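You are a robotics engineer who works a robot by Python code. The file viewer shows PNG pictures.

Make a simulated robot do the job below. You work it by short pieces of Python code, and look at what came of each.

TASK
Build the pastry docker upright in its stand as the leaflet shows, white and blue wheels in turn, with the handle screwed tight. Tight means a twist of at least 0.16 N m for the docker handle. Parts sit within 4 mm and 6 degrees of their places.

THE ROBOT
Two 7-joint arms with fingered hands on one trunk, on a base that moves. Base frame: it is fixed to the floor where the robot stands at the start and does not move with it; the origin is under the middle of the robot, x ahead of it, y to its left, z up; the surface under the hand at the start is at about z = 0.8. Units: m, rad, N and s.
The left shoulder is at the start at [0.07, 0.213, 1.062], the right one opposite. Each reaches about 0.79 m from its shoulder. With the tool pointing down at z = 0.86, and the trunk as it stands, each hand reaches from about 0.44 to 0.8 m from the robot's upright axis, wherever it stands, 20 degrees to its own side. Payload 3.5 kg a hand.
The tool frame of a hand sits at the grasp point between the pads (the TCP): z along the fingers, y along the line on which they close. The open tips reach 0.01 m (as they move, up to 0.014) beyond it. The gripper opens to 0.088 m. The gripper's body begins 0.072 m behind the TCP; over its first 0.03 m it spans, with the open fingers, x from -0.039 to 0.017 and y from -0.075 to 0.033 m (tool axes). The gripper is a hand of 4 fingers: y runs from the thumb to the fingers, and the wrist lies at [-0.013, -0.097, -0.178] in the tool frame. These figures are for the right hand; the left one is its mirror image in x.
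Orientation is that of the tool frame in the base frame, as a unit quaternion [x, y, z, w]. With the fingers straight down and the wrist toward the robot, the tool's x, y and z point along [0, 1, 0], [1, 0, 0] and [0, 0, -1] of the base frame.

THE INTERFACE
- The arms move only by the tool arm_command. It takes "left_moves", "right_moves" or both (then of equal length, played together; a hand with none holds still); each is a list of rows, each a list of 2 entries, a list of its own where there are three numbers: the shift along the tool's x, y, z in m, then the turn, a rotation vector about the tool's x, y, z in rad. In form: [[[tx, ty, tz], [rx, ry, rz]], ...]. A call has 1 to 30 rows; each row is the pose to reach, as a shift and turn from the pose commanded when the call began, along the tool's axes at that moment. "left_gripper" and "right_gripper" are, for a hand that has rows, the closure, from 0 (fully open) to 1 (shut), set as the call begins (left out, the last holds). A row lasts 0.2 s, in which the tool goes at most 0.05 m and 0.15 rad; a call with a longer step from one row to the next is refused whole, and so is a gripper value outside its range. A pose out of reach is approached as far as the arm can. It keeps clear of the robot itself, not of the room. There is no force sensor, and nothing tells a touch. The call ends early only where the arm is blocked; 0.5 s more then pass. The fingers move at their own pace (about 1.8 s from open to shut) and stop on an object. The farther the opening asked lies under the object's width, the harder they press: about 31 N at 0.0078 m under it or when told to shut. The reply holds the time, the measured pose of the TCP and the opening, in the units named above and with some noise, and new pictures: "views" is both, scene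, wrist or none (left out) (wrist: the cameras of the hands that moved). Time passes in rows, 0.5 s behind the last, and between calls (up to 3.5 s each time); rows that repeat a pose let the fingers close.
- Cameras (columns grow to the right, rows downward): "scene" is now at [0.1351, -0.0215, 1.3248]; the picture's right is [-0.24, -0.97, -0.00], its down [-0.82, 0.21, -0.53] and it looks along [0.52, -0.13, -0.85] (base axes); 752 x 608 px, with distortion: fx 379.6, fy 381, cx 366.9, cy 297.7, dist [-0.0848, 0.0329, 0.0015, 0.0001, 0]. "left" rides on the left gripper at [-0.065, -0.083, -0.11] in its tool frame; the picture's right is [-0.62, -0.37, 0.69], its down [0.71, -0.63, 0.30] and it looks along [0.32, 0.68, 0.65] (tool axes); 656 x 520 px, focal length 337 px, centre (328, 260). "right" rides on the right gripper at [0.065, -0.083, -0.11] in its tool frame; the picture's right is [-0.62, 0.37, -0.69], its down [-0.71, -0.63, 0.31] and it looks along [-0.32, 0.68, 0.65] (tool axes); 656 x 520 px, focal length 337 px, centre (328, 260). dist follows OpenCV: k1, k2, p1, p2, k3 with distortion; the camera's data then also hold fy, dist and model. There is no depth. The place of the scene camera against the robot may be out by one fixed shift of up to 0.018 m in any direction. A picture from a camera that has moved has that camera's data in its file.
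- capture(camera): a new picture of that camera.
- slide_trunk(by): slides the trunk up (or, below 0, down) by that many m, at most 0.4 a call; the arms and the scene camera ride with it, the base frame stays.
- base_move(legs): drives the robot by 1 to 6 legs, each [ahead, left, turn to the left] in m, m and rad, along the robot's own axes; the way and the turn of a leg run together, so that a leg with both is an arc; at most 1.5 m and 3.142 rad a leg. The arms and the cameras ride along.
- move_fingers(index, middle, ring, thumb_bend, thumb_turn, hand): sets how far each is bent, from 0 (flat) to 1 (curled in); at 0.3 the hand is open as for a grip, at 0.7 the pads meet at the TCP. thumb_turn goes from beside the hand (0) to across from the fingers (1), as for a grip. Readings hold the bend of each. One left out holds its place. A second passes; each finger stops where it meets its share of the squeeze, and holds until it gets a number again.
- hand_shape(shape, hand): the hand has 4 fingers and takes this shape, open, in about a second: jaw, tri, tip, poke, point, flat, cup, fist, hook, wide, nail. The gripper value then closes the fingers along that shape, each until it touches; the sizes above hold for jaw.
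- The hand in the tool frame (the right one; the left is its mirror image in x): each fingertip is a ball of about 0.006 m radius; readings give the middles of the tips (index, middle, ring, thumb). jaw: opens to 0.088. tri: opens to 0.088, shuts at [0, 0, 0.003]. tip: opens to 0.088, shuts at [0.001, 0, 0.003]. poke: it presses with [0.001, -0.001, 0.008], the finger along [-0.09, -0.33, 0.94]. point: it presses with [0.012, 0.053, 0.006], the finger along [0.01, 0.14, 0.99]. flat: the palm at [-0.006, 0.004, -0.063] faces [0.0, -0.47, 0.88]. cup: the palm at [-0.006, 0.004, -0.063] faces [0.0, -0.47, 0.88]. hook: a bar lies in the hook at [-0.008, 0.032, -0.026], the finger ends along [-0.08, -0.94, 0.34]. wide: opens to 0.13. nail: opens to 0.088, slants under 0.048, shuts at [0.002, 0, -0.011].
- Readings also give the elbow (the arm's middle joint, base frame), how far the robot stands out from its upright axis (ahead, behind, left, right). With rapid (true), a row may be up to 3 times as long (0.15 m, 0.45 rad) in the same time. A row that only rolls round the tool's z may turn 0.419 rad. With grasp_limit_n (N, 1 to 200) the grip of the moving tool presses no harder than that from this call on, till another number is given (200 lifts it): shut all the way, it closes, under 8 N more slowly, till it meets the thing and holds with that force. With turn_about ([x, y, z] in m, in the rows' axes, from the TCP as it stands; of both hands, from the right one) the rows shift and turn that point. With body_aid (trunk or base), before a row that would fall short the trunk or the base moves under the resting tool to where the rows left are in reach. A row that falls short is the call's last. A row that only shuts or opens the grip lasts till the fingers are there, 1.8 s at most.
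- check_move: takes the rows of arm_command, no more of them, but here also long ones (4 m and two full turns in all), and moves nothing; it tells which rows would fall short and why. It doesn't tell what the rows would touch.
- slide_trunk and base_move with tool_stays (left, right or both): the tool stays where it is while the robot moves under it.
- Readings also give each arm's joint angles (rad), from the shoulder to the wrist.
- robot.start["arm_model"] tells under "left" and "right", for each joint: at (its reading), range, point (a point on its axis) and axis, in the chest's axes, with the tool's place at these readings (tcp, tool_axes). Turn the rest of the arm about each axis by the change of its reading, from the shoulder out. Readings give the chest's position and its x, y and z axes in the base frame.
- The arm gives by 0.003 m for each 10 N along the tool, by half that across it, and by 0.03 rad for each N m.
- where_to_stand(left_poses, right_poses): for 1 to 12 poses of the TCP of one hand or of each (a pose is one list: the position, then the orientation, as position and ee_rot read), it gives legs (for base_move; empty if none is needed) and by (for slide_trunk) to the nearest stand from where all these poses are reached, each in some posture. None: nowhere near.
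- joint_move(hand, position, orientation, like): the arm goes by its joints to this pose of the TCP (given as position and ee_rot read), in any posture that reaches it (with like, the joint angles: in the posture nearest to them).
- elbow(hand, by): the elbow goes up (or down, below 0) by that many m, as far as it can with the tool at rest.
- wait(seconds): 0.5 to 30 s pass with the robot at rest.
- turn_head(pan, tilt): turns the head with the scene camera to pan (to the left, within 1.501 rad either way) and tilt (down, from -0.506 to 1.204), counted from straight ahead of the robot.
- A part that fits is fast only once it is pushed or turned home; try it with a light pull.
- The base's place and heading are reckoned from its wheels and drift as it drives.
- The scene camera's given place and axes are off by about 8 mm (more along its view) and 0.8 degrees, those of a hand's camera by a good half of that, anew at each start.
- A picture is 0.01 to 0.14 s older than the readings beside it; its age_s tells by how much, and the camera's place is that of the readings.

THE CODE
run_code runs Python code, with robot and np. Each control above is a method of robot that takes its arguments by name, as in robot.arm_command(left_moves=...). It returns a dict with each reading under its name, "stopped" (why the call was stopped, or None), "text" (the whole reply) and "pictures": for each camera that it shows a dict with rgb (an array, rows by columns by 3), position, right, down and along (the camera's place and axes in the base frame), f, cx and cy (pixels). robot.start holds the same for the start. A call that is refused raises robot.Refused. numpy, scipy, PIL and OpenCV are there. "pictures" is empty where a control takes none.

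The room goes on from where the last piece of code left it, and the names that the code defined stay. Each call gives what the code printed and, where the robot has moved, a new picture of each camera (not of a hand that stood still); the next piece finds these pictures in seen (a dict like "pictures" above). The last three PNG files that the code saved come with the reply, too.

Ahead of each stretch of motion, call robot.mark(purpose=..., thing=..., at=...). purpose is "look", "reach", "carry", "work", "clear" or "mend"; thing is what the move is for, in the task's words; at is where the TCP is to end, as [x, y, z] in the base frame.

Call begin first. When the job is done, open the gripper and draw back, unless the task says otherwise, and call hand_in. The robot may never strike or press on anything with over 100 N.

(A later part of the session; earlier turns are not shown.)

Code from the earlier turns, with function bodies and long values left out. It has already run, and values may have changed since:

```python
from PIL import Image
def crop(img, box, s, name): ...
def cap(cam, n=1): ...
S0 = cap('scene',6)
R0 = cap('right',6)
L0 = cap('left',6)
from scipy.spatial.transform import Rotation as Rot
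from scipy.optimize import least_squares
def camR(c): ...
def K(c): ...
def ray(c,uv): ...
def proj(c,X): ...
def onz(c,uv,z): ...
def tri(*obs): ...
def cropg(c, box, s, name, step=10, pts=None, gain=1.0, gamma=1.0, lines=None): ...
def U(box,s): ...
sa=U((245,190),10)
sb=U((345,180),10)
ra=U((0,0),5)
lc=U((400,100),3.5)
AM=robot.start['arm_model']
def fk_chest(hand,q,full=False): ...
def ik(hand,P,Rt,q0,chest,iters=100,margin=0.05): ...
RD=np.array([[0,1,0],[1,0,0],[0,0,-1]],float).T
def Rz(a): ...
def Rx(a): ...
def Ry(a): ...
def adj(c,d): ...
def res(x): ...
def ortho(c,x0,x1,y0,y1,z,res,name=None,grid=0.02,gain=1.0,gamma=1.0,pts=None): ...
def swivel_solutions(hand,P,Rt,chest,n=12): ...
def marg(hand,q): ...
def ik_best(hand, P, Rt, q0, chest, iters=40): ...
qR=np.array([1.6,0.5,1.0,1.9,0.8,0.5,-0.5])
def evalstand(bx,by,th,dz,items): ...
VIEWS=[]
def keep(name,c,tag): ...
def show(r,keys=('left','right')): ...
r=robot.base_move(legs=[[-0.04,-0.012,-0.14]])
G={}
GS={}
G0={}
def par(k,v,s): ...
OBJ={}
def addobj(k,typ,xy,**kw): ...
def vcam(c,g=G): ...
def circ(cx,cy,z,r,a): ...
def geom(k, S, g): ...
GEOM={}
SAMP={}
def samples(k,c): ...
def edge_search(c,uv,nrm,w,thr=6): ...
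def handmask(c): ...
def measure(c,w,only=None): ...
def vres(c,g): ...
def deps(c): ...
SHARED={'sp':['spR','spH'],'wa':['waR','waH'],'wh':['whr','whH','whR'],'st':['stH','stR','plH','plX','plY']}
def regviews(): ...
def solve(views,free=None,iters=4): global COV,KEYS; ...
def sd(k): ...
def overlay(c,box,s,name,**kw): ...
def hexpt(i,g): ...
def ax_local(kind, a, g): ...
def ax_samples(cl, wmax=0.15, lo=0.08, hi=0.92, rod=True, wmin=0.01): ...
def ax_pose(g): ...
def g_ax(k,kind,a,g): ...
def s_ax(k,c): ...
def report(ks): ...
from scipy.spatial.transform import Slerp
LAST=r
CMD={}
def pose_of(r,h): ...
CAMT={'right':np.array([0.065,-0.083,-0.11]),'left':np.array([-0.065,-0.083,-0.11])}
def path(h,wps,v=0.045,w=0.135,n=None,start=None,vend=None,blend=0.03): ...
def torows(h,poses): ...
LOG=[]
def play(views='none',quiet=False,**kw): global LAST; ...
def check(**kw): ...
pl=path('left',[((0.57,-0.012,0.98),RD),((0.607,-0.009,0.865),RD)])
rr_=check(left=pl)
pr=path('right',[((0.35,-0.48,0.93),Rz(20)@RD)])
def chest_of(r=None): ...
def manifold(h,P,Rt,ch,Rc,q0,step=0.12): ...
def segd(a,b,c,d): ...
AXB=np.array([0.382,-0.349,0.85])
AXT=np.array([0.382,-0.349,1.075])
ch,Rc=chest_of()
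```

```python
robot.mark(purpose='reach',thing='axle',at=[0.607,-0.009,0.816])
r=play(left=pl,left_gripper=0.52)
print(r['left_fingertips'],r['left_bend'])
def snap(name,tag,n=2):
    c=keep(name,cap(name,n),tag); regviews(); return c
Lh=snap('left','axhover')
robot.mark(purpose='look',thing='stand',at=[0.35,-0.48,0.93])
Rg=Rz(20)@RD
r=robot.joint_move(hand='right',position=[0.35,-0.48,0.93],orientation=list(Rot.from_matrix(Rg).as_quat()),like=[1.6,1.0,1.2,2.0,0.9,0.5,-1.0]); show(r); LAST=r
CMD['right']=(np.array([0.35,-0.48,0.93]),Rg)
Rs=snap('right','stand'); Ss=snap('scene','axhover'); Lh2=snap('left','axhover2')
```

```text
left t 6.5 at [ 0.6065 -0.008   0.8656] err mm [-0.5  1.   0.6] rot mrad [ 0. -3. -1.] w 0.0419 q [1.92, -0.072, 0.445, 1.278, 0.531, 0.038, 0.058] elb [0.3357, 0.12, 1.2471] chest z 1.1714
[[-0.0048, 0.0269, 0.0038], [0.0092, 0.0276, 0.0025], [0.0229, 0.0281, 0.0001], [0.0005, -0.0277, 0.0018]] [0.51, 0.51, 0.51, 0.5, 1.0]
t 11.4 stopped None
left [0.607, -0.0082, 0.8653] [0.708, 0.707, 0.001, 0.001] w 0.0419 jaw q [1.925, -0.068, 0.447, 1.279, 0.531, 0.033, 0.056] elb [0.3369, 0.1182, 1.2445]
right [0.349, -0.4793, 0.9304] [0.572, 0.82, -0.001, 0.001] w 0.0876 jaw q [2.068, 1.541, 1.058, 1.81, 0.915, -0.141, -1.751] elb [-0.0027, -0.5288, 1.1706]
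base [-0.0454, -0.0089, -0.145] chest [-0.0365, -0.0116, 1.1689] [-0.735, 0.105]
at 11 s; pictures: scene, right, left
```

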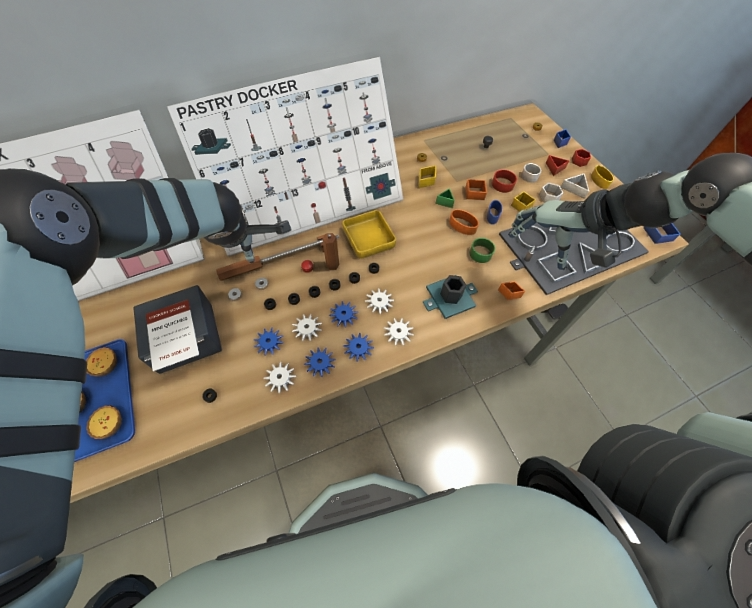

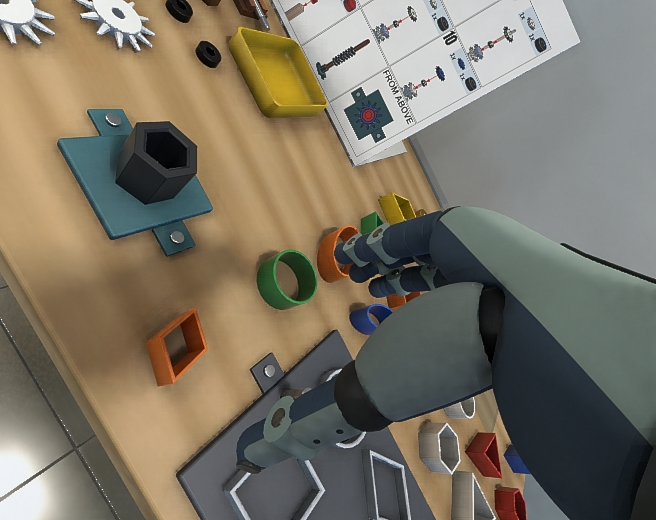

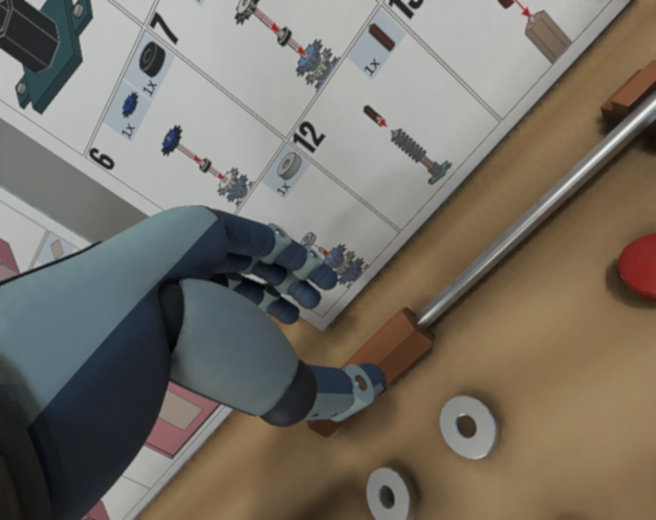

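```python
def s_ax(k,c):
    p,R=ax_pose(G); return ax_samples((c['position']-p)@R,wmax=0.11,rod=False)
Ss['skip']=('ax',)
Lh['skip']=(); 
for c in (Lh,Lh2,Rs,Ss): measure(c,4)
print(solve(VIEWS))
for w in (3,2,1.5):
    for c in (Lh,Lh2,Rs,Ss): measure(c,w)
    print(solve(VIEWS))
report([k for k in G if not k.startswith('v')])
def toolpts(c,h,pts):
    # pixel of points given in the tool frame (nominal tool pose from the camera's data)
    Rn=camR(c); M=camR_tool[h]; Rt=Rn@M.T; p=c['position']-Rt@CAMT[h]
    d=np.array([G[f"m_{h}{i}"] for i in range(6)])
    return proj(adj(c,d),np.array(pts)@Rt.T+p)
camR_tool={h:np.mean([Rot.from_quat(rr[h+'_ee_rot']).as_matrix().T@camR(cc) for rr,cc in pairs],0) for h,pairs in (('left',[(robot.start,L0),(LAST,Lh2)]),('right',[(robot.start,R0),(LAST,Rs)]))}
print(camR_tool)
overlay(Lh2,(250,200,560,520),4,'a.png'); overlay(Rs,(0,0,260,270),4,'b.png')
pts=toolpts(Lh2,'left',LAST['left_fingertips']); pr_=toolpts(Rs,'right',LAST['right_fingertips'])
im1=cropg(Lh2,(250,230,420,430),4,None,pts=pts); im2=cropg(Rs,(220,220,420,490),3,None,pts=pr_)
def side(ims,name):
    W=sum(i.width for i in ims); H=max(i.height for i in ims); o=Image.new('RGB',(W,H)); x_=0
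    for i in ims: o.paste(i,(x_,0)); x_+=i.width
    o.save(name)
side([im1,im2],'c.png')
```

```text
0.27339458183601495
0.27150080015189704
0.2685839811752574
0.26780134144671985
m_scene0 -0.0001(2.1), m_scene1 0.0003(2.4), m_scene2 -0.0144(2.1), m_scene3 -0.0119(2.5), m_scene4 0.0039(2.2), m_scene5 0.0063(2.9), m_right0 0.0007(1.8), m_right1 -0.0035(1.7), m_right2 0.0039(1.8), m_right3 0.0038(3.0), m_right4 0.0020(2.3), m_right5 -0.0044(2.4), m_left0 0.0021(1.8), m_left1 -0.0037(1.9), m_left2 -0.0007(1.8), m_left3 -0.0037(2.5), m_left4 0.0008(2.1), m_left5 -0.0014(3.2), e0_0 -0.0007(0.5), e0_1 0.0011(0.5), e0_2 -0.0007(1.0), zt 0.8033(2.3), s1x 0.5039(1.7), s1y -0.0151(1.8), s2x 0.4970(1.7), s2y -0.0620(1.7), s3x 0.4970(1.6), s3y -0.1048(1.7), s4x 0.4972(1.5), s4y -0.1475(1.7), s5x 0.4974(1.5), s5y -0.1903(1.7), s6x 0.5043(1.5), s6y -0.2364(1.6), s7x 0.3665(2.0), s7y 0.1306(2.0), wa1x 0.5552(1.9), wa1y 0.0453(1.9), wa2x 0.5593(1.8), wa2y -0.0116(1.8), w1x 0.3526(1.7), w1y 0.0080(1.8), b2x 0.3527(1.6), b2y -0.0666(1.7), b3x 0.3532(1.5), b3y -0.1413(1.7), w4x 0.3534(1.5), w4y -0.2222(1.6), b1x 0.4271(1.8), b1y 0.0083(1.8), w2x 0.4274(1.6), w2y -0.0664(1.7), b4x 0.4278(1.5), b4y -0.1410(1.7), w3x 0.4281(1.5), w3y -0.2154(1.6), stx 0.3837(1.4), sty -0.3499(1.6), sta 0.0087(4.0), spR 0.0111(0.0), spH 0.0080(0.2), waR 0.0123(0.1), waH 0.0038(0.4), whr 0.0043(0.0), whH 0.0090(0.3), whR 0.0170(2.0), stH 0.0481(0.5), stR 0.0218(0.1), plH 0.0068(0.5), plX 0.0396(0.2), plY 0.0347(0.1), axx 0.6045(1.8), axy -0.0237(1.9), axa -0.0033(5.5), hAF 0.0260(0.2), hL 0.0882(0.3), rodR 0.0040(0.5)
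{'left': array([[-0.6189,  0.7151,  0.325 ],
       [-0.3687, -0.6297,  0.6837],
       [ 0.6936,  0.3033,  0.6534]]), 'right': array([[-0.6198, -0.7146, -0.3243],
       [ 0.368 , -0.6297,  0.6841],
       [-0.6931,  0.3047,  0.6533]])}
at 11 s; pictures: a.png, b.png, c.png
```

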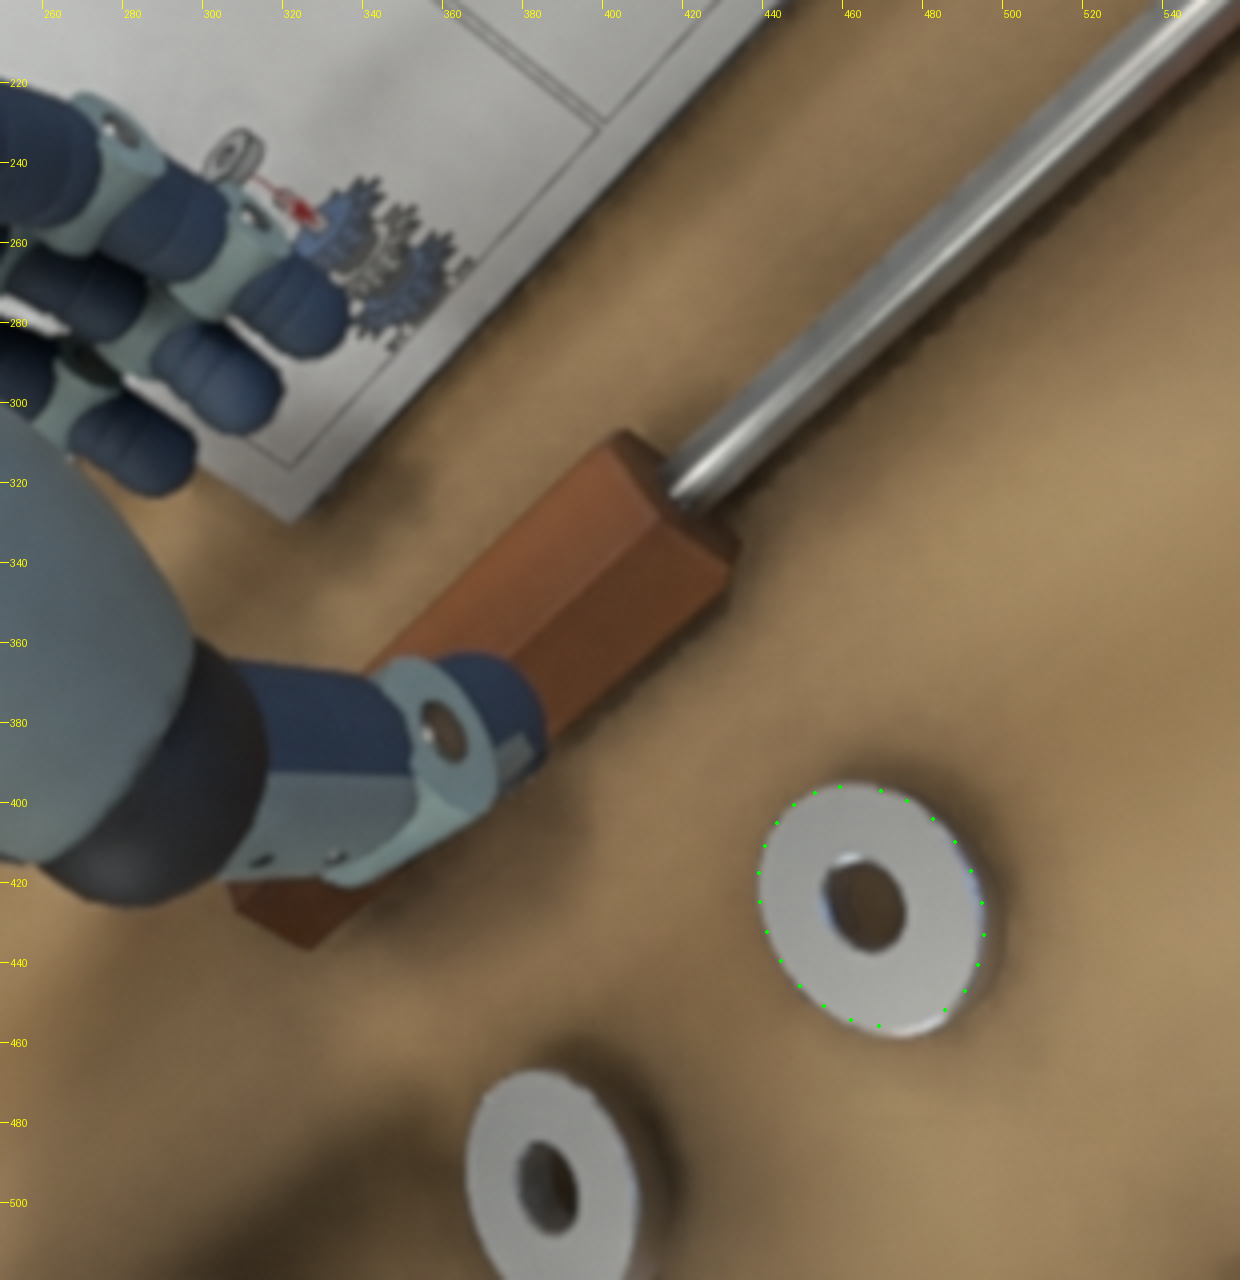

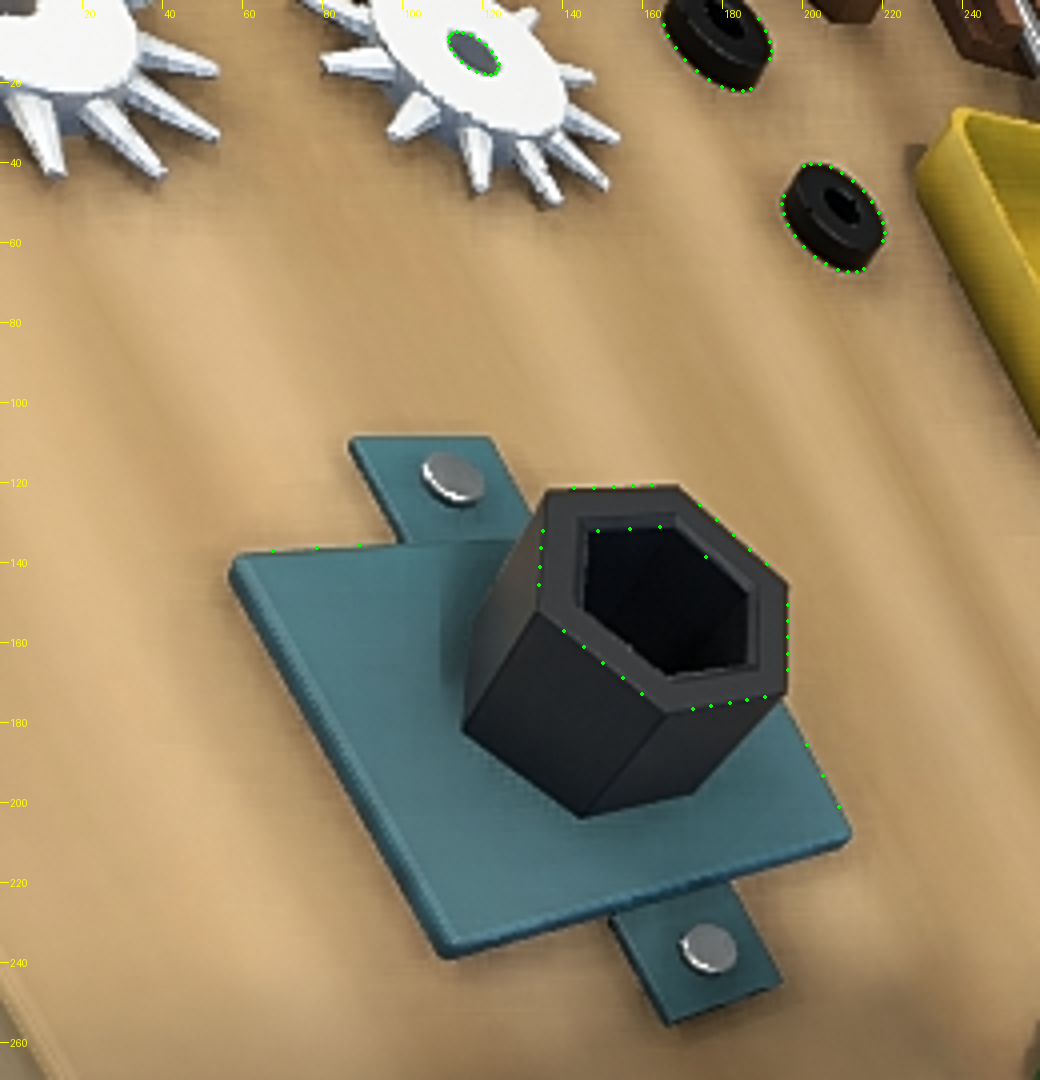

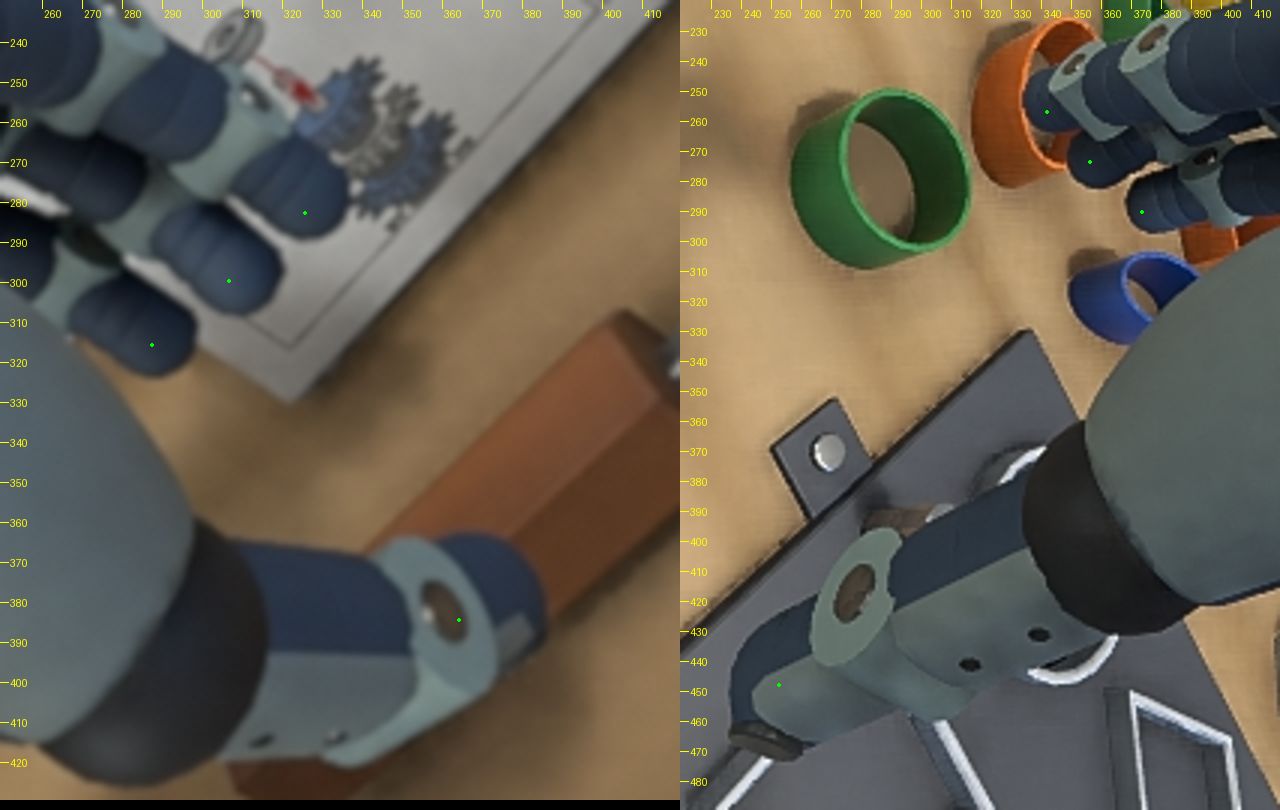

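```python
A=np.asarray(R0['rgb'],np.float32); B=np.asarray(L0['rgb'],np.float32)[:,::-1]
ov=np.stack([A.mean(2),B.mean(2),B.mean(2)],-1)
c_=dict(rgb=ov)
cropg(c_,(220,190,560,500),4,'a.png',step=20,gain=1.5)
side([cropg(R0,(320,205,440,310),6,None,gain=1.4),cropg(dict(rgb=B),(320,205,440,310),6,None,gain=1.4)],'b.png')
```

```text
at 11 s; pictures: a.png, b.png
```

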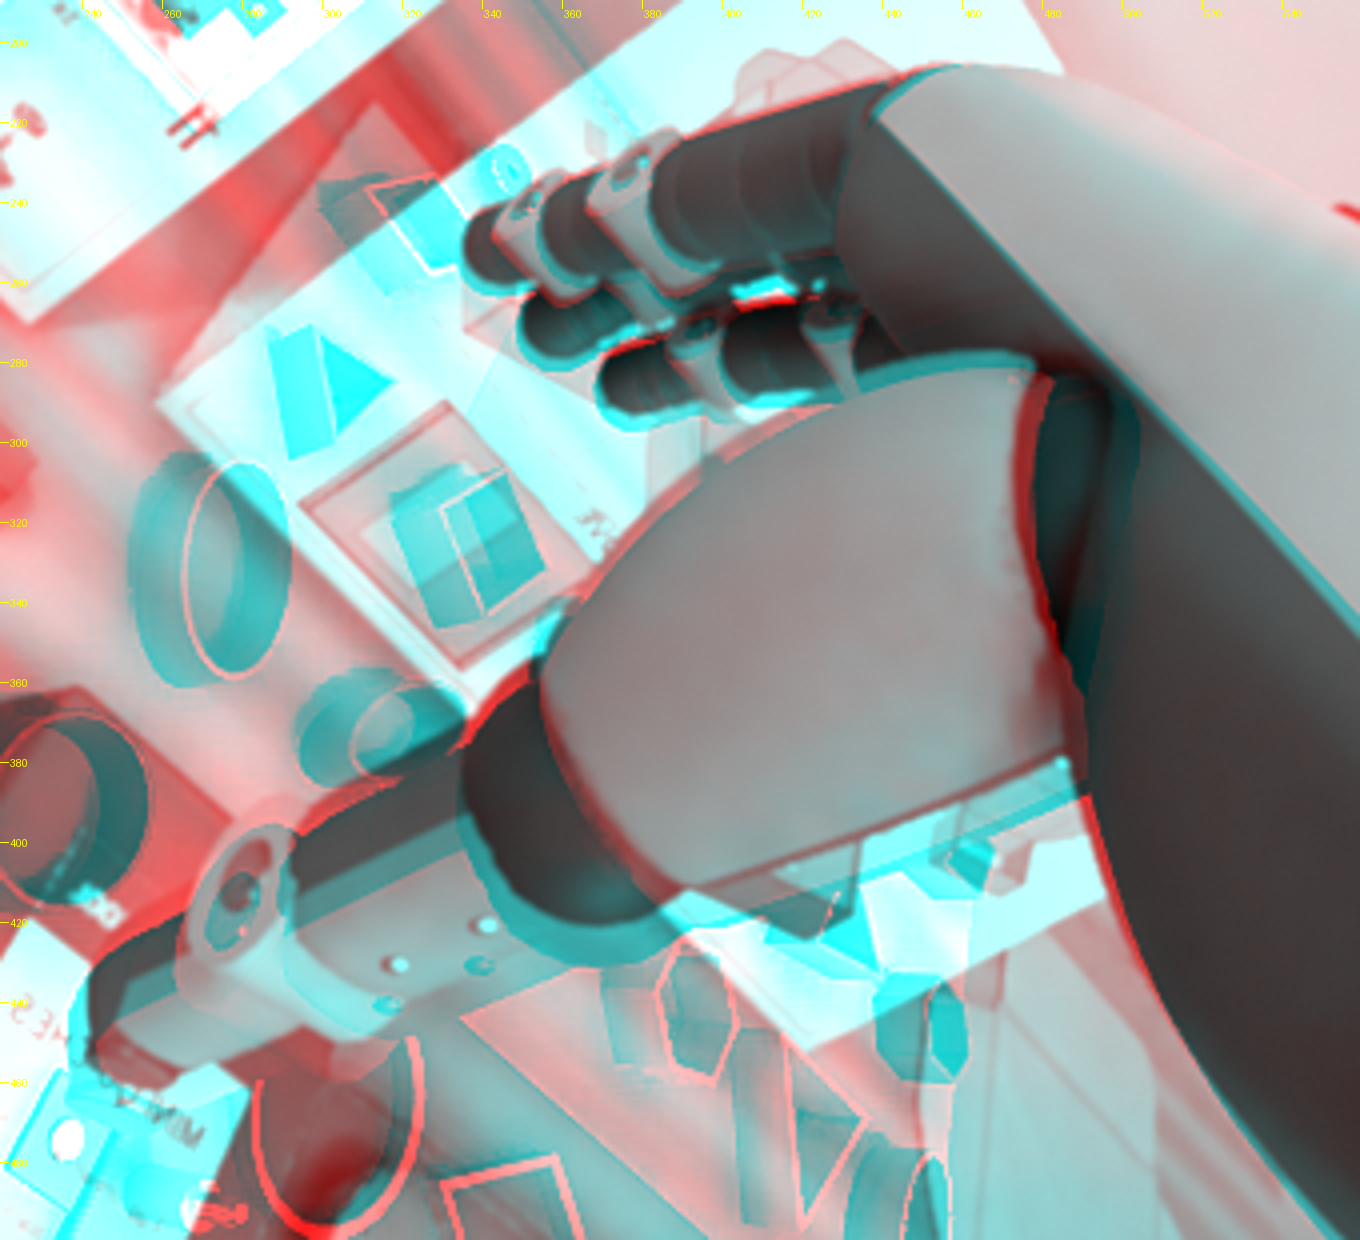

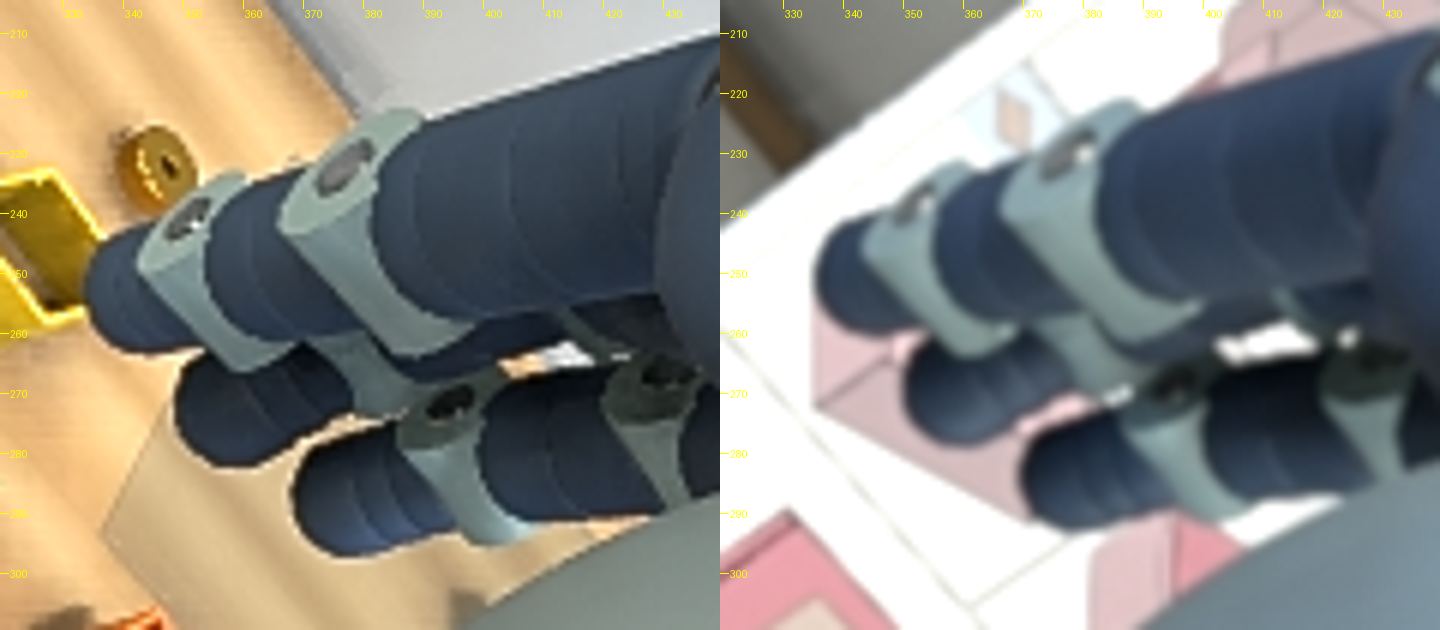

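```python
camR_tool={h:camR(dict(right=M[:,0],down=M[:,1],along=M[:,2])) for h,M in camR_tool.items()}
def toolcam(h,g=G):
    M=camR_tool[h]; c=dict(position=CAMT[h],right=M[:,0],down=M[:,1],along=M[:,2],f=337.,cx=328.,cy=260.)
    return adj(c,np.array([g[f'm_{h}{i}'] for i in range(6)]))
def fit_ball(c,uv,rad,adir,span=75):
    uv=np.array(uv,float); a=np.radians(adir+np.linspace(-span,span,17)); n=np.c_[np.cos(a),np.sin(a)]
    for w in (3,2,1.5):
        m,ok=edge_search(c,uv+rad*n,n,w,thr=3); d=((m-uv)*n).sum(1)-rad
        s=least_squares(lambda z:(n@z-d)[ok],[0,0],loss='cauchy',f_scale=0.4); uv=uv+s.x
    return uv
TIPOBS=[]
JAW=np.array([[0.0048,0.049,0.0018],[-0.0088,0.0502,0.0029],[-0.023,0.0498,0.0001]])
def addtips(c,h,tips,guess,adir):
    tc=toolcam(h)
    for t,gs in zip(tips,guess):
        rad=337*0.006/((t-tc['position'])@tc['along']); uv=fit_ball(c,gs,rad,adir); TIPOBS.append((h,np.array(t),uv)); print(h,t,uv,proj(tc,t),rad)
addtips(R0,'right',JAW,[(343.5,252.5),(358.7,271.8),(377.7,286.8)],150)
addtips(L0,'left',JAW*[-1,1,1],[(310,250),(295,268.5),(276.5,283)],30)
addtips(Lh2,'left',np.array([[-0.0048,0.0269,0.0036],[0.0092,0.0276,0.0027],[0.0229,0.028,0.0001]]),[(325,277.8),(309.4,296.9),(287.6,312.9)],45)
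EXTRA=[]
def tipres(g):
    return np.concatenate([(proj(toolcam(h,g),t)-uv)/1.2 for h,t,uv in TIPOBS])
EXTRA.append((tipres,[f'm_{h}{i}' for h in('left','right') for i in range(6)]))
def solve(views,free=None,iters=4):
    global COV,KEYS
    keys=[k for k in G if free is None or free(k)]; idx={k:i for i,k in enumerate(keys)}
    terms=[((lambda g,c=c:vres(c,g)),deps(c)) for c in views if c.get('M')]+EXTRA
    for it in range(iters):
        A=np.diag([1/GS[k]**2 for k in keys]); b=np.array([(G0[k]-G[k])/GS[k]**2 for k in keys]); tot=[]
        for f,dk in terms:
            ks=[k for k in dk if k in idx]
            if not ks: continue
            r=f(G); J=np.zeros((len(r),len(ks)))
            for j,k in enumerate(ks):
                G[k]+=1e-5; J[:,j]=(f(G)-r)/1e-5; G[k]-=1e-5
            w=1/(1+(r/1.2)**2); ii=[idx[k] for k in ks]
            A[np.ix_(ii,ii)]+=J.T@(J*w[:,None]); b[ii]-=J.T@(r*w); tot.append(r)
        d=np.linalg.solve(A,b)
        for k,v in zip(keys,d): G[k]+=v
    COV=np.linalg.inv(A); KEYS=idx
    return np.median(np.abs(np.concatenate(tot)))
# hand-picked corners of the axle's grip in the close left picture
la=U((250,200),4)
def axcorn(g):
    p,R=ax_pose(g); h_=0.024/np.sqrt(3); p=p.copy(); p[2]=g['zt']+0.012
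    loc=np.array([[h_/2,0.012,0],[-h_/2,0.012,0],[-h_,0,0],[-h_,0,-0.09]])
    return ((proj(vcam(Lh2,g),loc@R.T+p)-[la(618,428),la(664,502),la(729,573),la(308,951)])/1.0).ravel()
EXTRA.append((axcorn,['axx','axy','axa','zt']+[f'm_left{i}' for i in range(6)]+[f"v{Lh2['vid']}_{i}" for i in range(6)]))
G['hAF']=G0['hAF']=0.024; GS['hAF']=0.0001
print(solve(VIEWS,iters=8)); print(tipres(G)); print(axcorn(G))
report([k for k in G if not k.startswith('v')])
```

```text
right [0.0048 0.049  0.0018] [344.6112 252.6767] [341.7925 256.5191] 11.297192948095608
right [-0.0088  0.0502  0.0029] [359.2831 271.8761] [356.03   273.6834] 10.934842638954402
right [-0.023   0.0498  0.0001] [378.8281 286.975 ] [374.6244 290.7706] 10.789711722660726
left [-0.0048  0.049   0.0018] [308.8768 250.0694] [308.4786 254.1693] 11.014644944479329
left [0.0088 0.0502 0.0029] [294.5609 268.7758] [294.6704 270.8346] 10.666810977072751
left [0.023  0.0498 0.0001] [275.1358 283.2951] [276.5191 287.4165] 10.525891531985827
left [-0.0048  0.0269  0.0036] [325.4127 277.799 ] [325.5267 282.5424] 11.915071946220245
left [0.0092 0.0276 0.0027] [308.6493 296.9952] [307.0868 299.8981] 11.609527773671537
left [0.0229 0.028  0.0001] [287.5762 312.6972] [287.5866 315.8149] 11.409712051925254
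0.26492204543193393
[ 0.3204  1.4004 -0.1454 -0.2695 -0.9977  1.377  -0.4877  0.5466 -0.0853 -1.0488  0.9516  0.7231 -0.0338  0.8936 -1.4579 -0.5445 -0.1744 -0.2976]
[-5.8038  5.6201 -2.9007  7.8015  0.9596  4.6034 -3.6823  6.5289]
m_scene0 -0.0009(1.6), m_scene1 0.0031(1.7), m_scene2 -0.0151(1.0), m_scene3 -0.0111(2.5), m_scene4 0.0041(2.1), m_scene5 0.0064(1.9), m_right0 -0.0009(0.6), m_right1 -0.0022(0.7), m_right2 0.0035(1.4), m_right3 0.0043(2.7), m_right4 0.0018(1.9), m_right5 -0.0041(1.6), m_left0 0.0020(0.5), m_left1 -0.0019(0.5), m_left2 -0.0005(1.1), m_left3 -0.0041(2.3), m_left4 0.0017(2.0), m_left5 -0.0015(2.1), e0_0 -0.0004(0.5), e0_1 0.0014(0.5), e0_2 -0.0006(1.0), zt 0.8013(1.2), s1x 0.5030(0.9), s1y -0.0136(0.7), s2x 0.4961(0.9), s2y -0.0606(0.6), s3x 0.4961(0.9), s3y -0.1034(0.6), s4x 0.4964(0.9), s4y -0.1463(0.6), s5x 0.4965(1.0), s5y -0.1892(0.6), s6x 0.5034(1.0), s6y -0.2354(0.5), s7x 0.3652(0.9), s7y 0.1324(1.0), wa1x 0.5544(0.9), wa1y 0.0470(0.8), wa2x 0.5585(0.9), wa2y -0.0100(0.7), w1x 0.3513(0.8), w1y 0.0096(0.8), b2x 0.3515(0.8), b2y -0.0652(0.7), b3x 0.3519(0.8), b3y -0.1400(0.7), w4x 0.3521(0.9), w4y -0.2211(0.7), b1x 0.4260(0.8), b1y 0.0099(0.7), w2x 0.4263(0.8), w2y -0.0649(0.7), b4x 0.4267(0.9), b4y -0.1397(0.6), w3x 0.4270(0.9), w3y -0.2144(0.6), stx 0.3827(1.0), sty -0.3492(0.6), sta 0.0089(3.3), spR 0.0111(0.0), spH 0.0080(0.2), waR 0.0123(0.1), waH 0.0040(0.4), whr 0.0043(0.0), whH 0.0090(0.3), whR 0.0170(2.0), stH 0.0479(0.5), stR 0.0218(0.1), plH 0.0066(0.5), plX 0.0397(0.2), plY 0.0348(0.1), axx 0.6059(1.0), axy -0.0222(0.7), axa 0.0030(4.6), hAF 0.0241(0.1), hL 0.0890(0.3), rodR 0.0040(0.5)
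at 11 s; pictures: none, as the robot has not moved
```

```python
def hexlines(c,p,R,AF=0.024,L=0.09,rod=0.175):
    h_=AF/np.sqrt(3); ring=np.array([[h_*np.cos(i*np.pi/3),h_*np.sin(i*np.pi/3),0] for i in range(7)])
    Ls=[proj(c,ring@R.T+p),proj(c,(ring-[0,0,L])@R.T+p)]
    for i in range(6): Ls.append(proj(c,np.array([ring[i],ring[i]-[0,0,L]])@R.T+p))
    if rod: Ls.append(proj(c,np.array([[0,0,0],[0,0,rod]])@R.T+p))
    return Ls
p,R=ax_pose(G)
cropg(Lh2,(280,250,520,470),5,'a.png',step=20,lines=hexlines(vcam(Lh2),p,R),gain=1.5)
cropg(L0,(415,110,650,340),5,'b.png',step=20,lines=hexlines(vcam(L0),p,R),gain=1.5)
cropg(S0,(245,195,400,260),8,'c.png',step=20,lines=hexlines(vcam(S0),p,R),gain=1.3)
print([G[f"v{Lh2['vid']}_{i}"] for i in range(6)])
```

```text
[np.float64(-7.528203099035544e-05), np.float64(0.0005993032054996903), np.float64(-3.933711993121392e-05), np.float64(-0.0009074688646297389), np.float64(-0.00020264918242007357), np.float64(0.0002476173250028542)]
at 11 s; pictures: a.png, b.png, c.png
```

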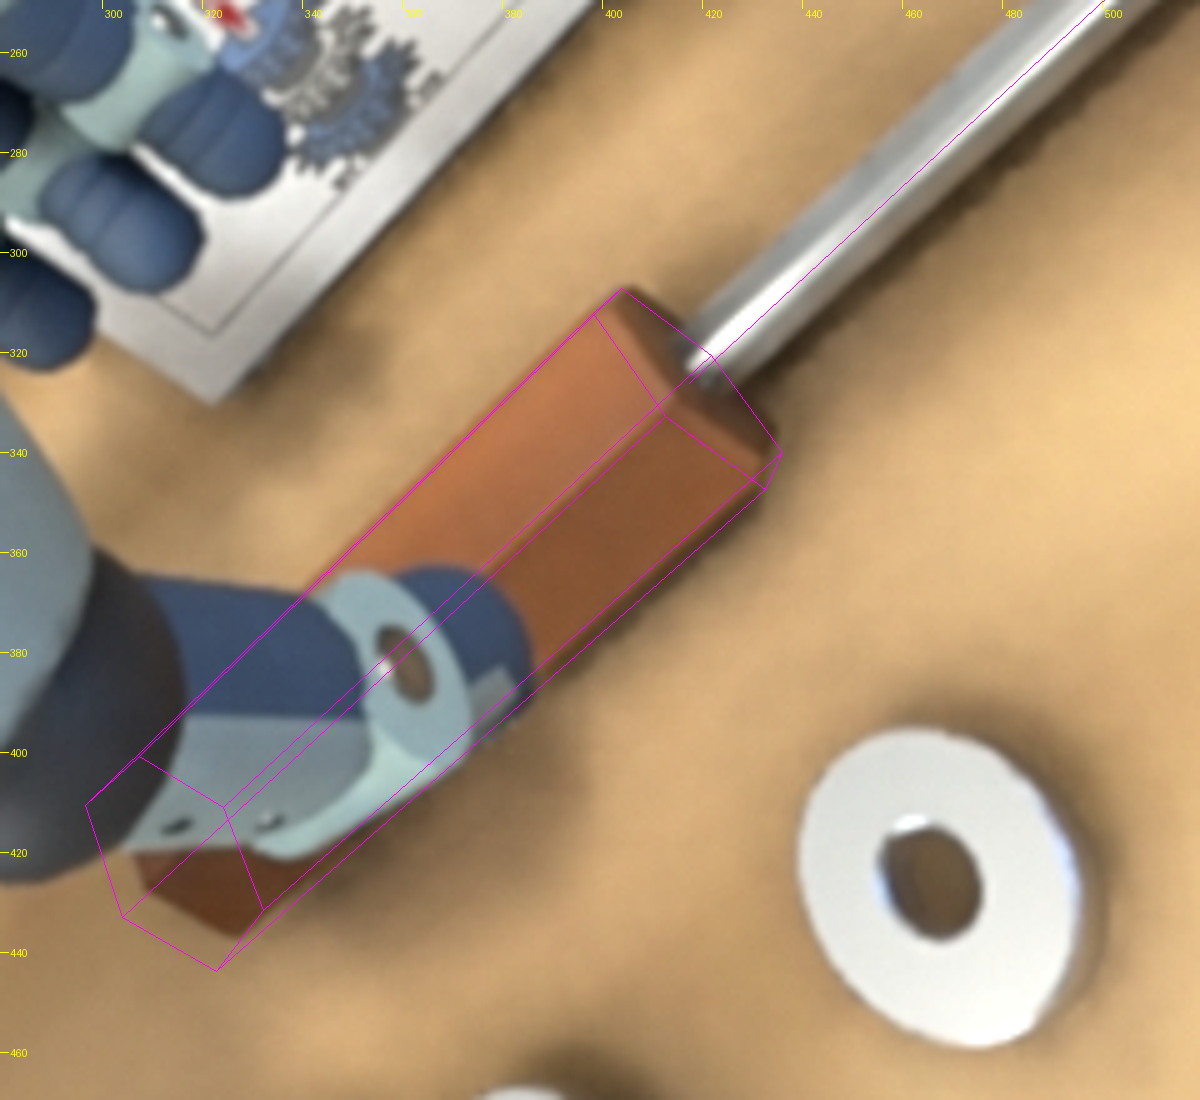

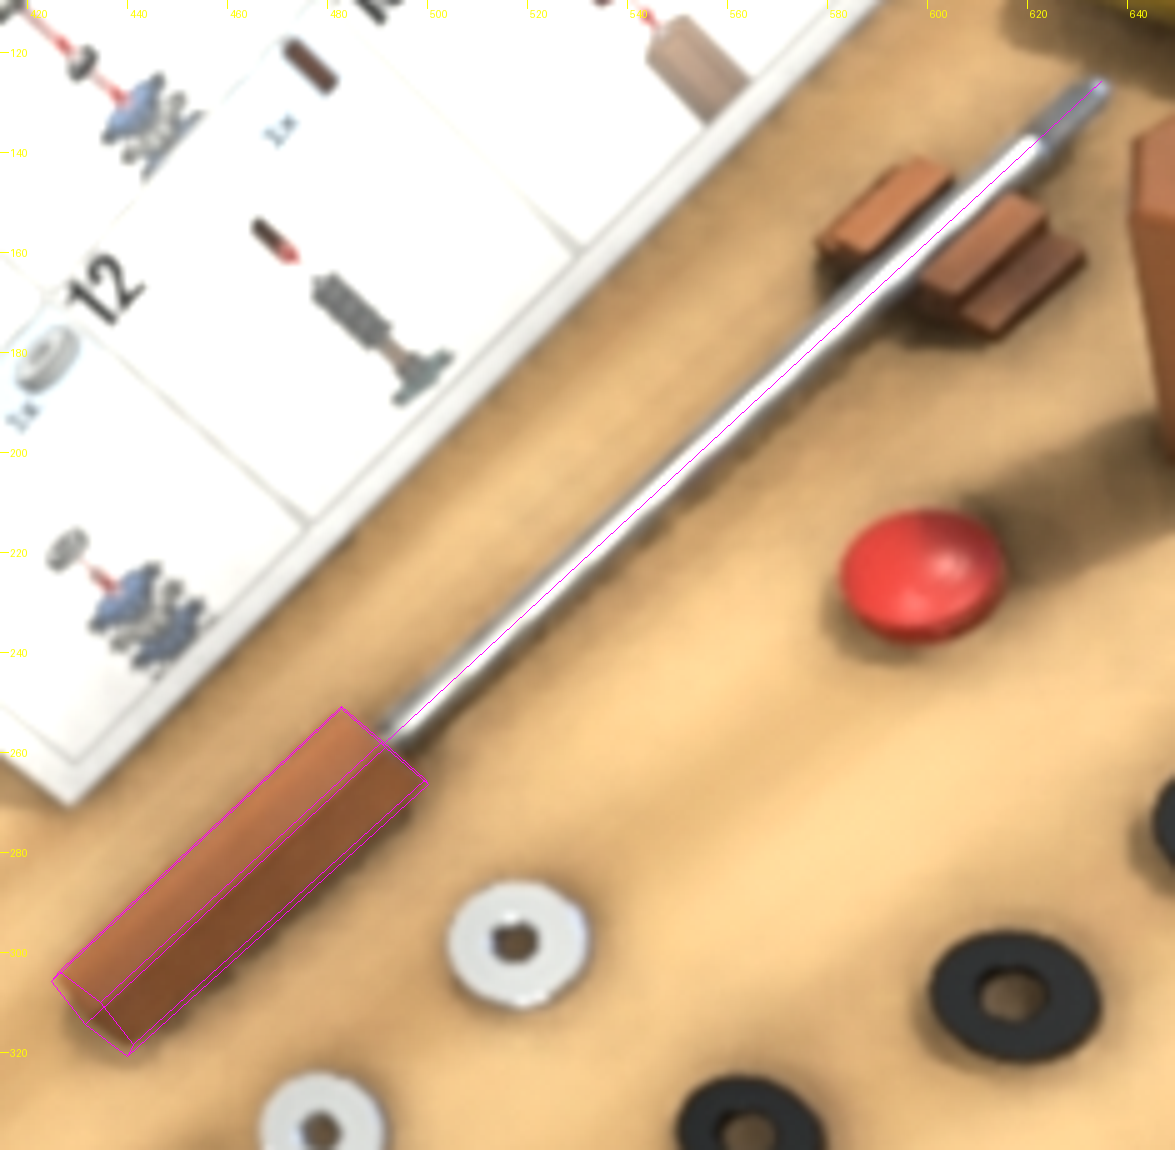

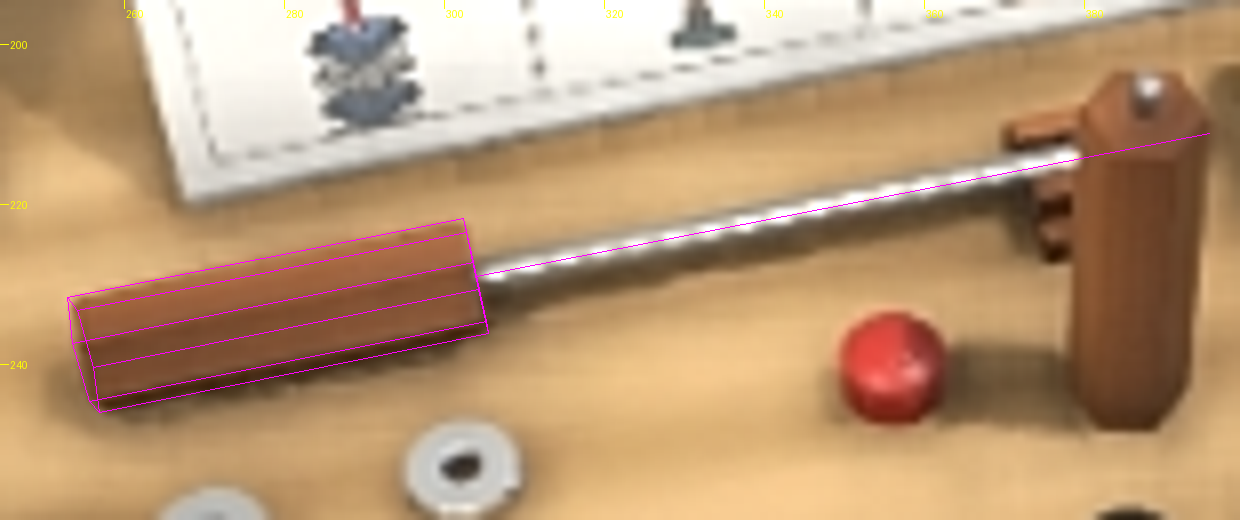

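```python
EXTRA=EXTRA[:1]
robot.mark(purpose='reach',thing='axle',at=[0.607,-0.0115,0.814])
r=play(left=path('left',[((0.6072,-0.012,0.814),RD)],v=0.025),left_gripper=0.57)
r=play(left=[CMD['left']],left_gripper=1.0)
print(r['left_fingertips'],r['left_bend'])
Lg=snap('left','axgrip'); Lg['M']=[]
cropg(Lg,(230,220,500,450),5,'a.png',step=20,gain=1.5)
```

```text
left t 12.7 at [ 0.6064 -0.0106  0.815 ] err mm [-0.8  1.4  1. ] rot mrad [ 1. -1. -1.] w 0.0378 q [1.782, -0.101, 0.412, 1.169, 0.499, 0.072, 0.052] elb [0.3415, 0.1103, 1.2025] chest z 1.1689
left t 14.2 at [ 0.6064 -0.0106  0.8148] err mm [-0.8  1.4  0.8] rot mrad [ 0. -3. -1.] w 0.0114 q [1.784, -0.099, 0.412, 1.169, 0.499, 0.072, 0.052] elb [0.3415, 0.1103, 1.2025] chest z 1.1688
[[-0.0054, 0.0082, 0.0007], [0.0089, 0.0057, -0.0008], [0.0224, 0.0088, -0.0011], [-0.0008, 0.0049, -0.0053]] [0.71, 0.72, 0.69, 0.75, 1.0]
at 14 s; pictures: scene, left, a.png
```

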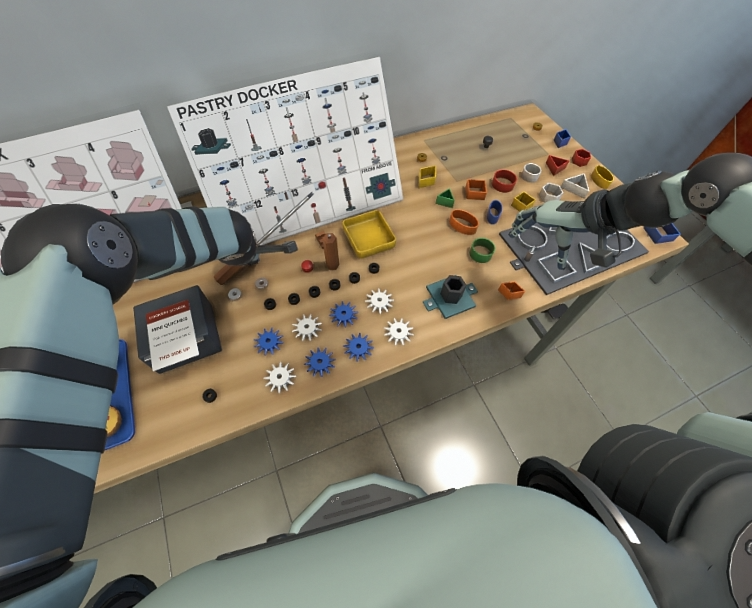

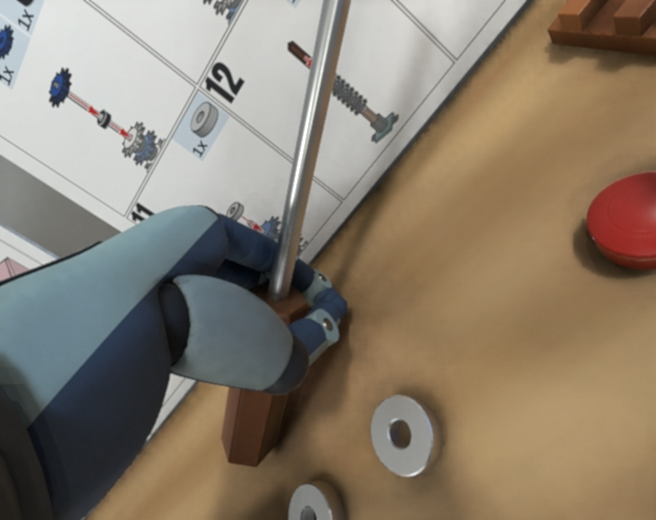

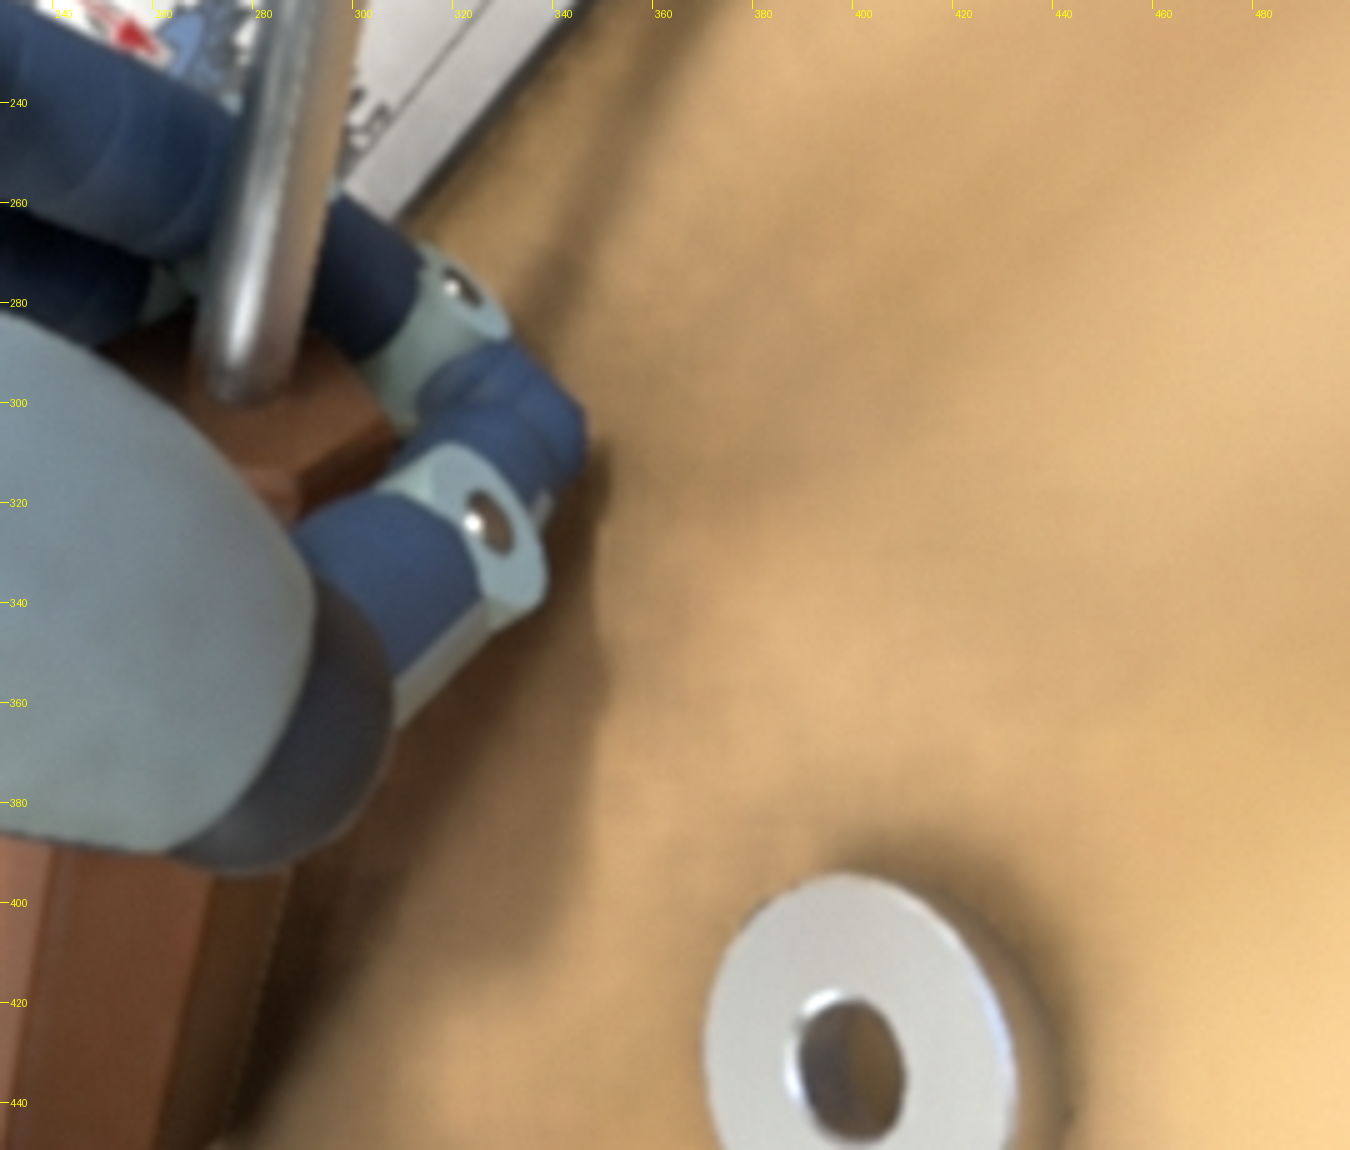

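```python
Sg=snap('scene','axgrip'); Rg_=snap('right','axgrip'); Sg['M']=[]; Rg_['M']=[]
OBJ['ax']['gone']=Lg['vid']
cropg(Sg,(200,165,350,305),8,'a.png',step=20,gain=1.3)
cropg(Lg,(190,0,400,480),2.7,'b.png',step=20,gain=1.5)
cropg(Rg_,(150,0,400,120),5,'c.png',step=20)
```

```text
at 14 s; pictures: a.png, b.png, c.png
```

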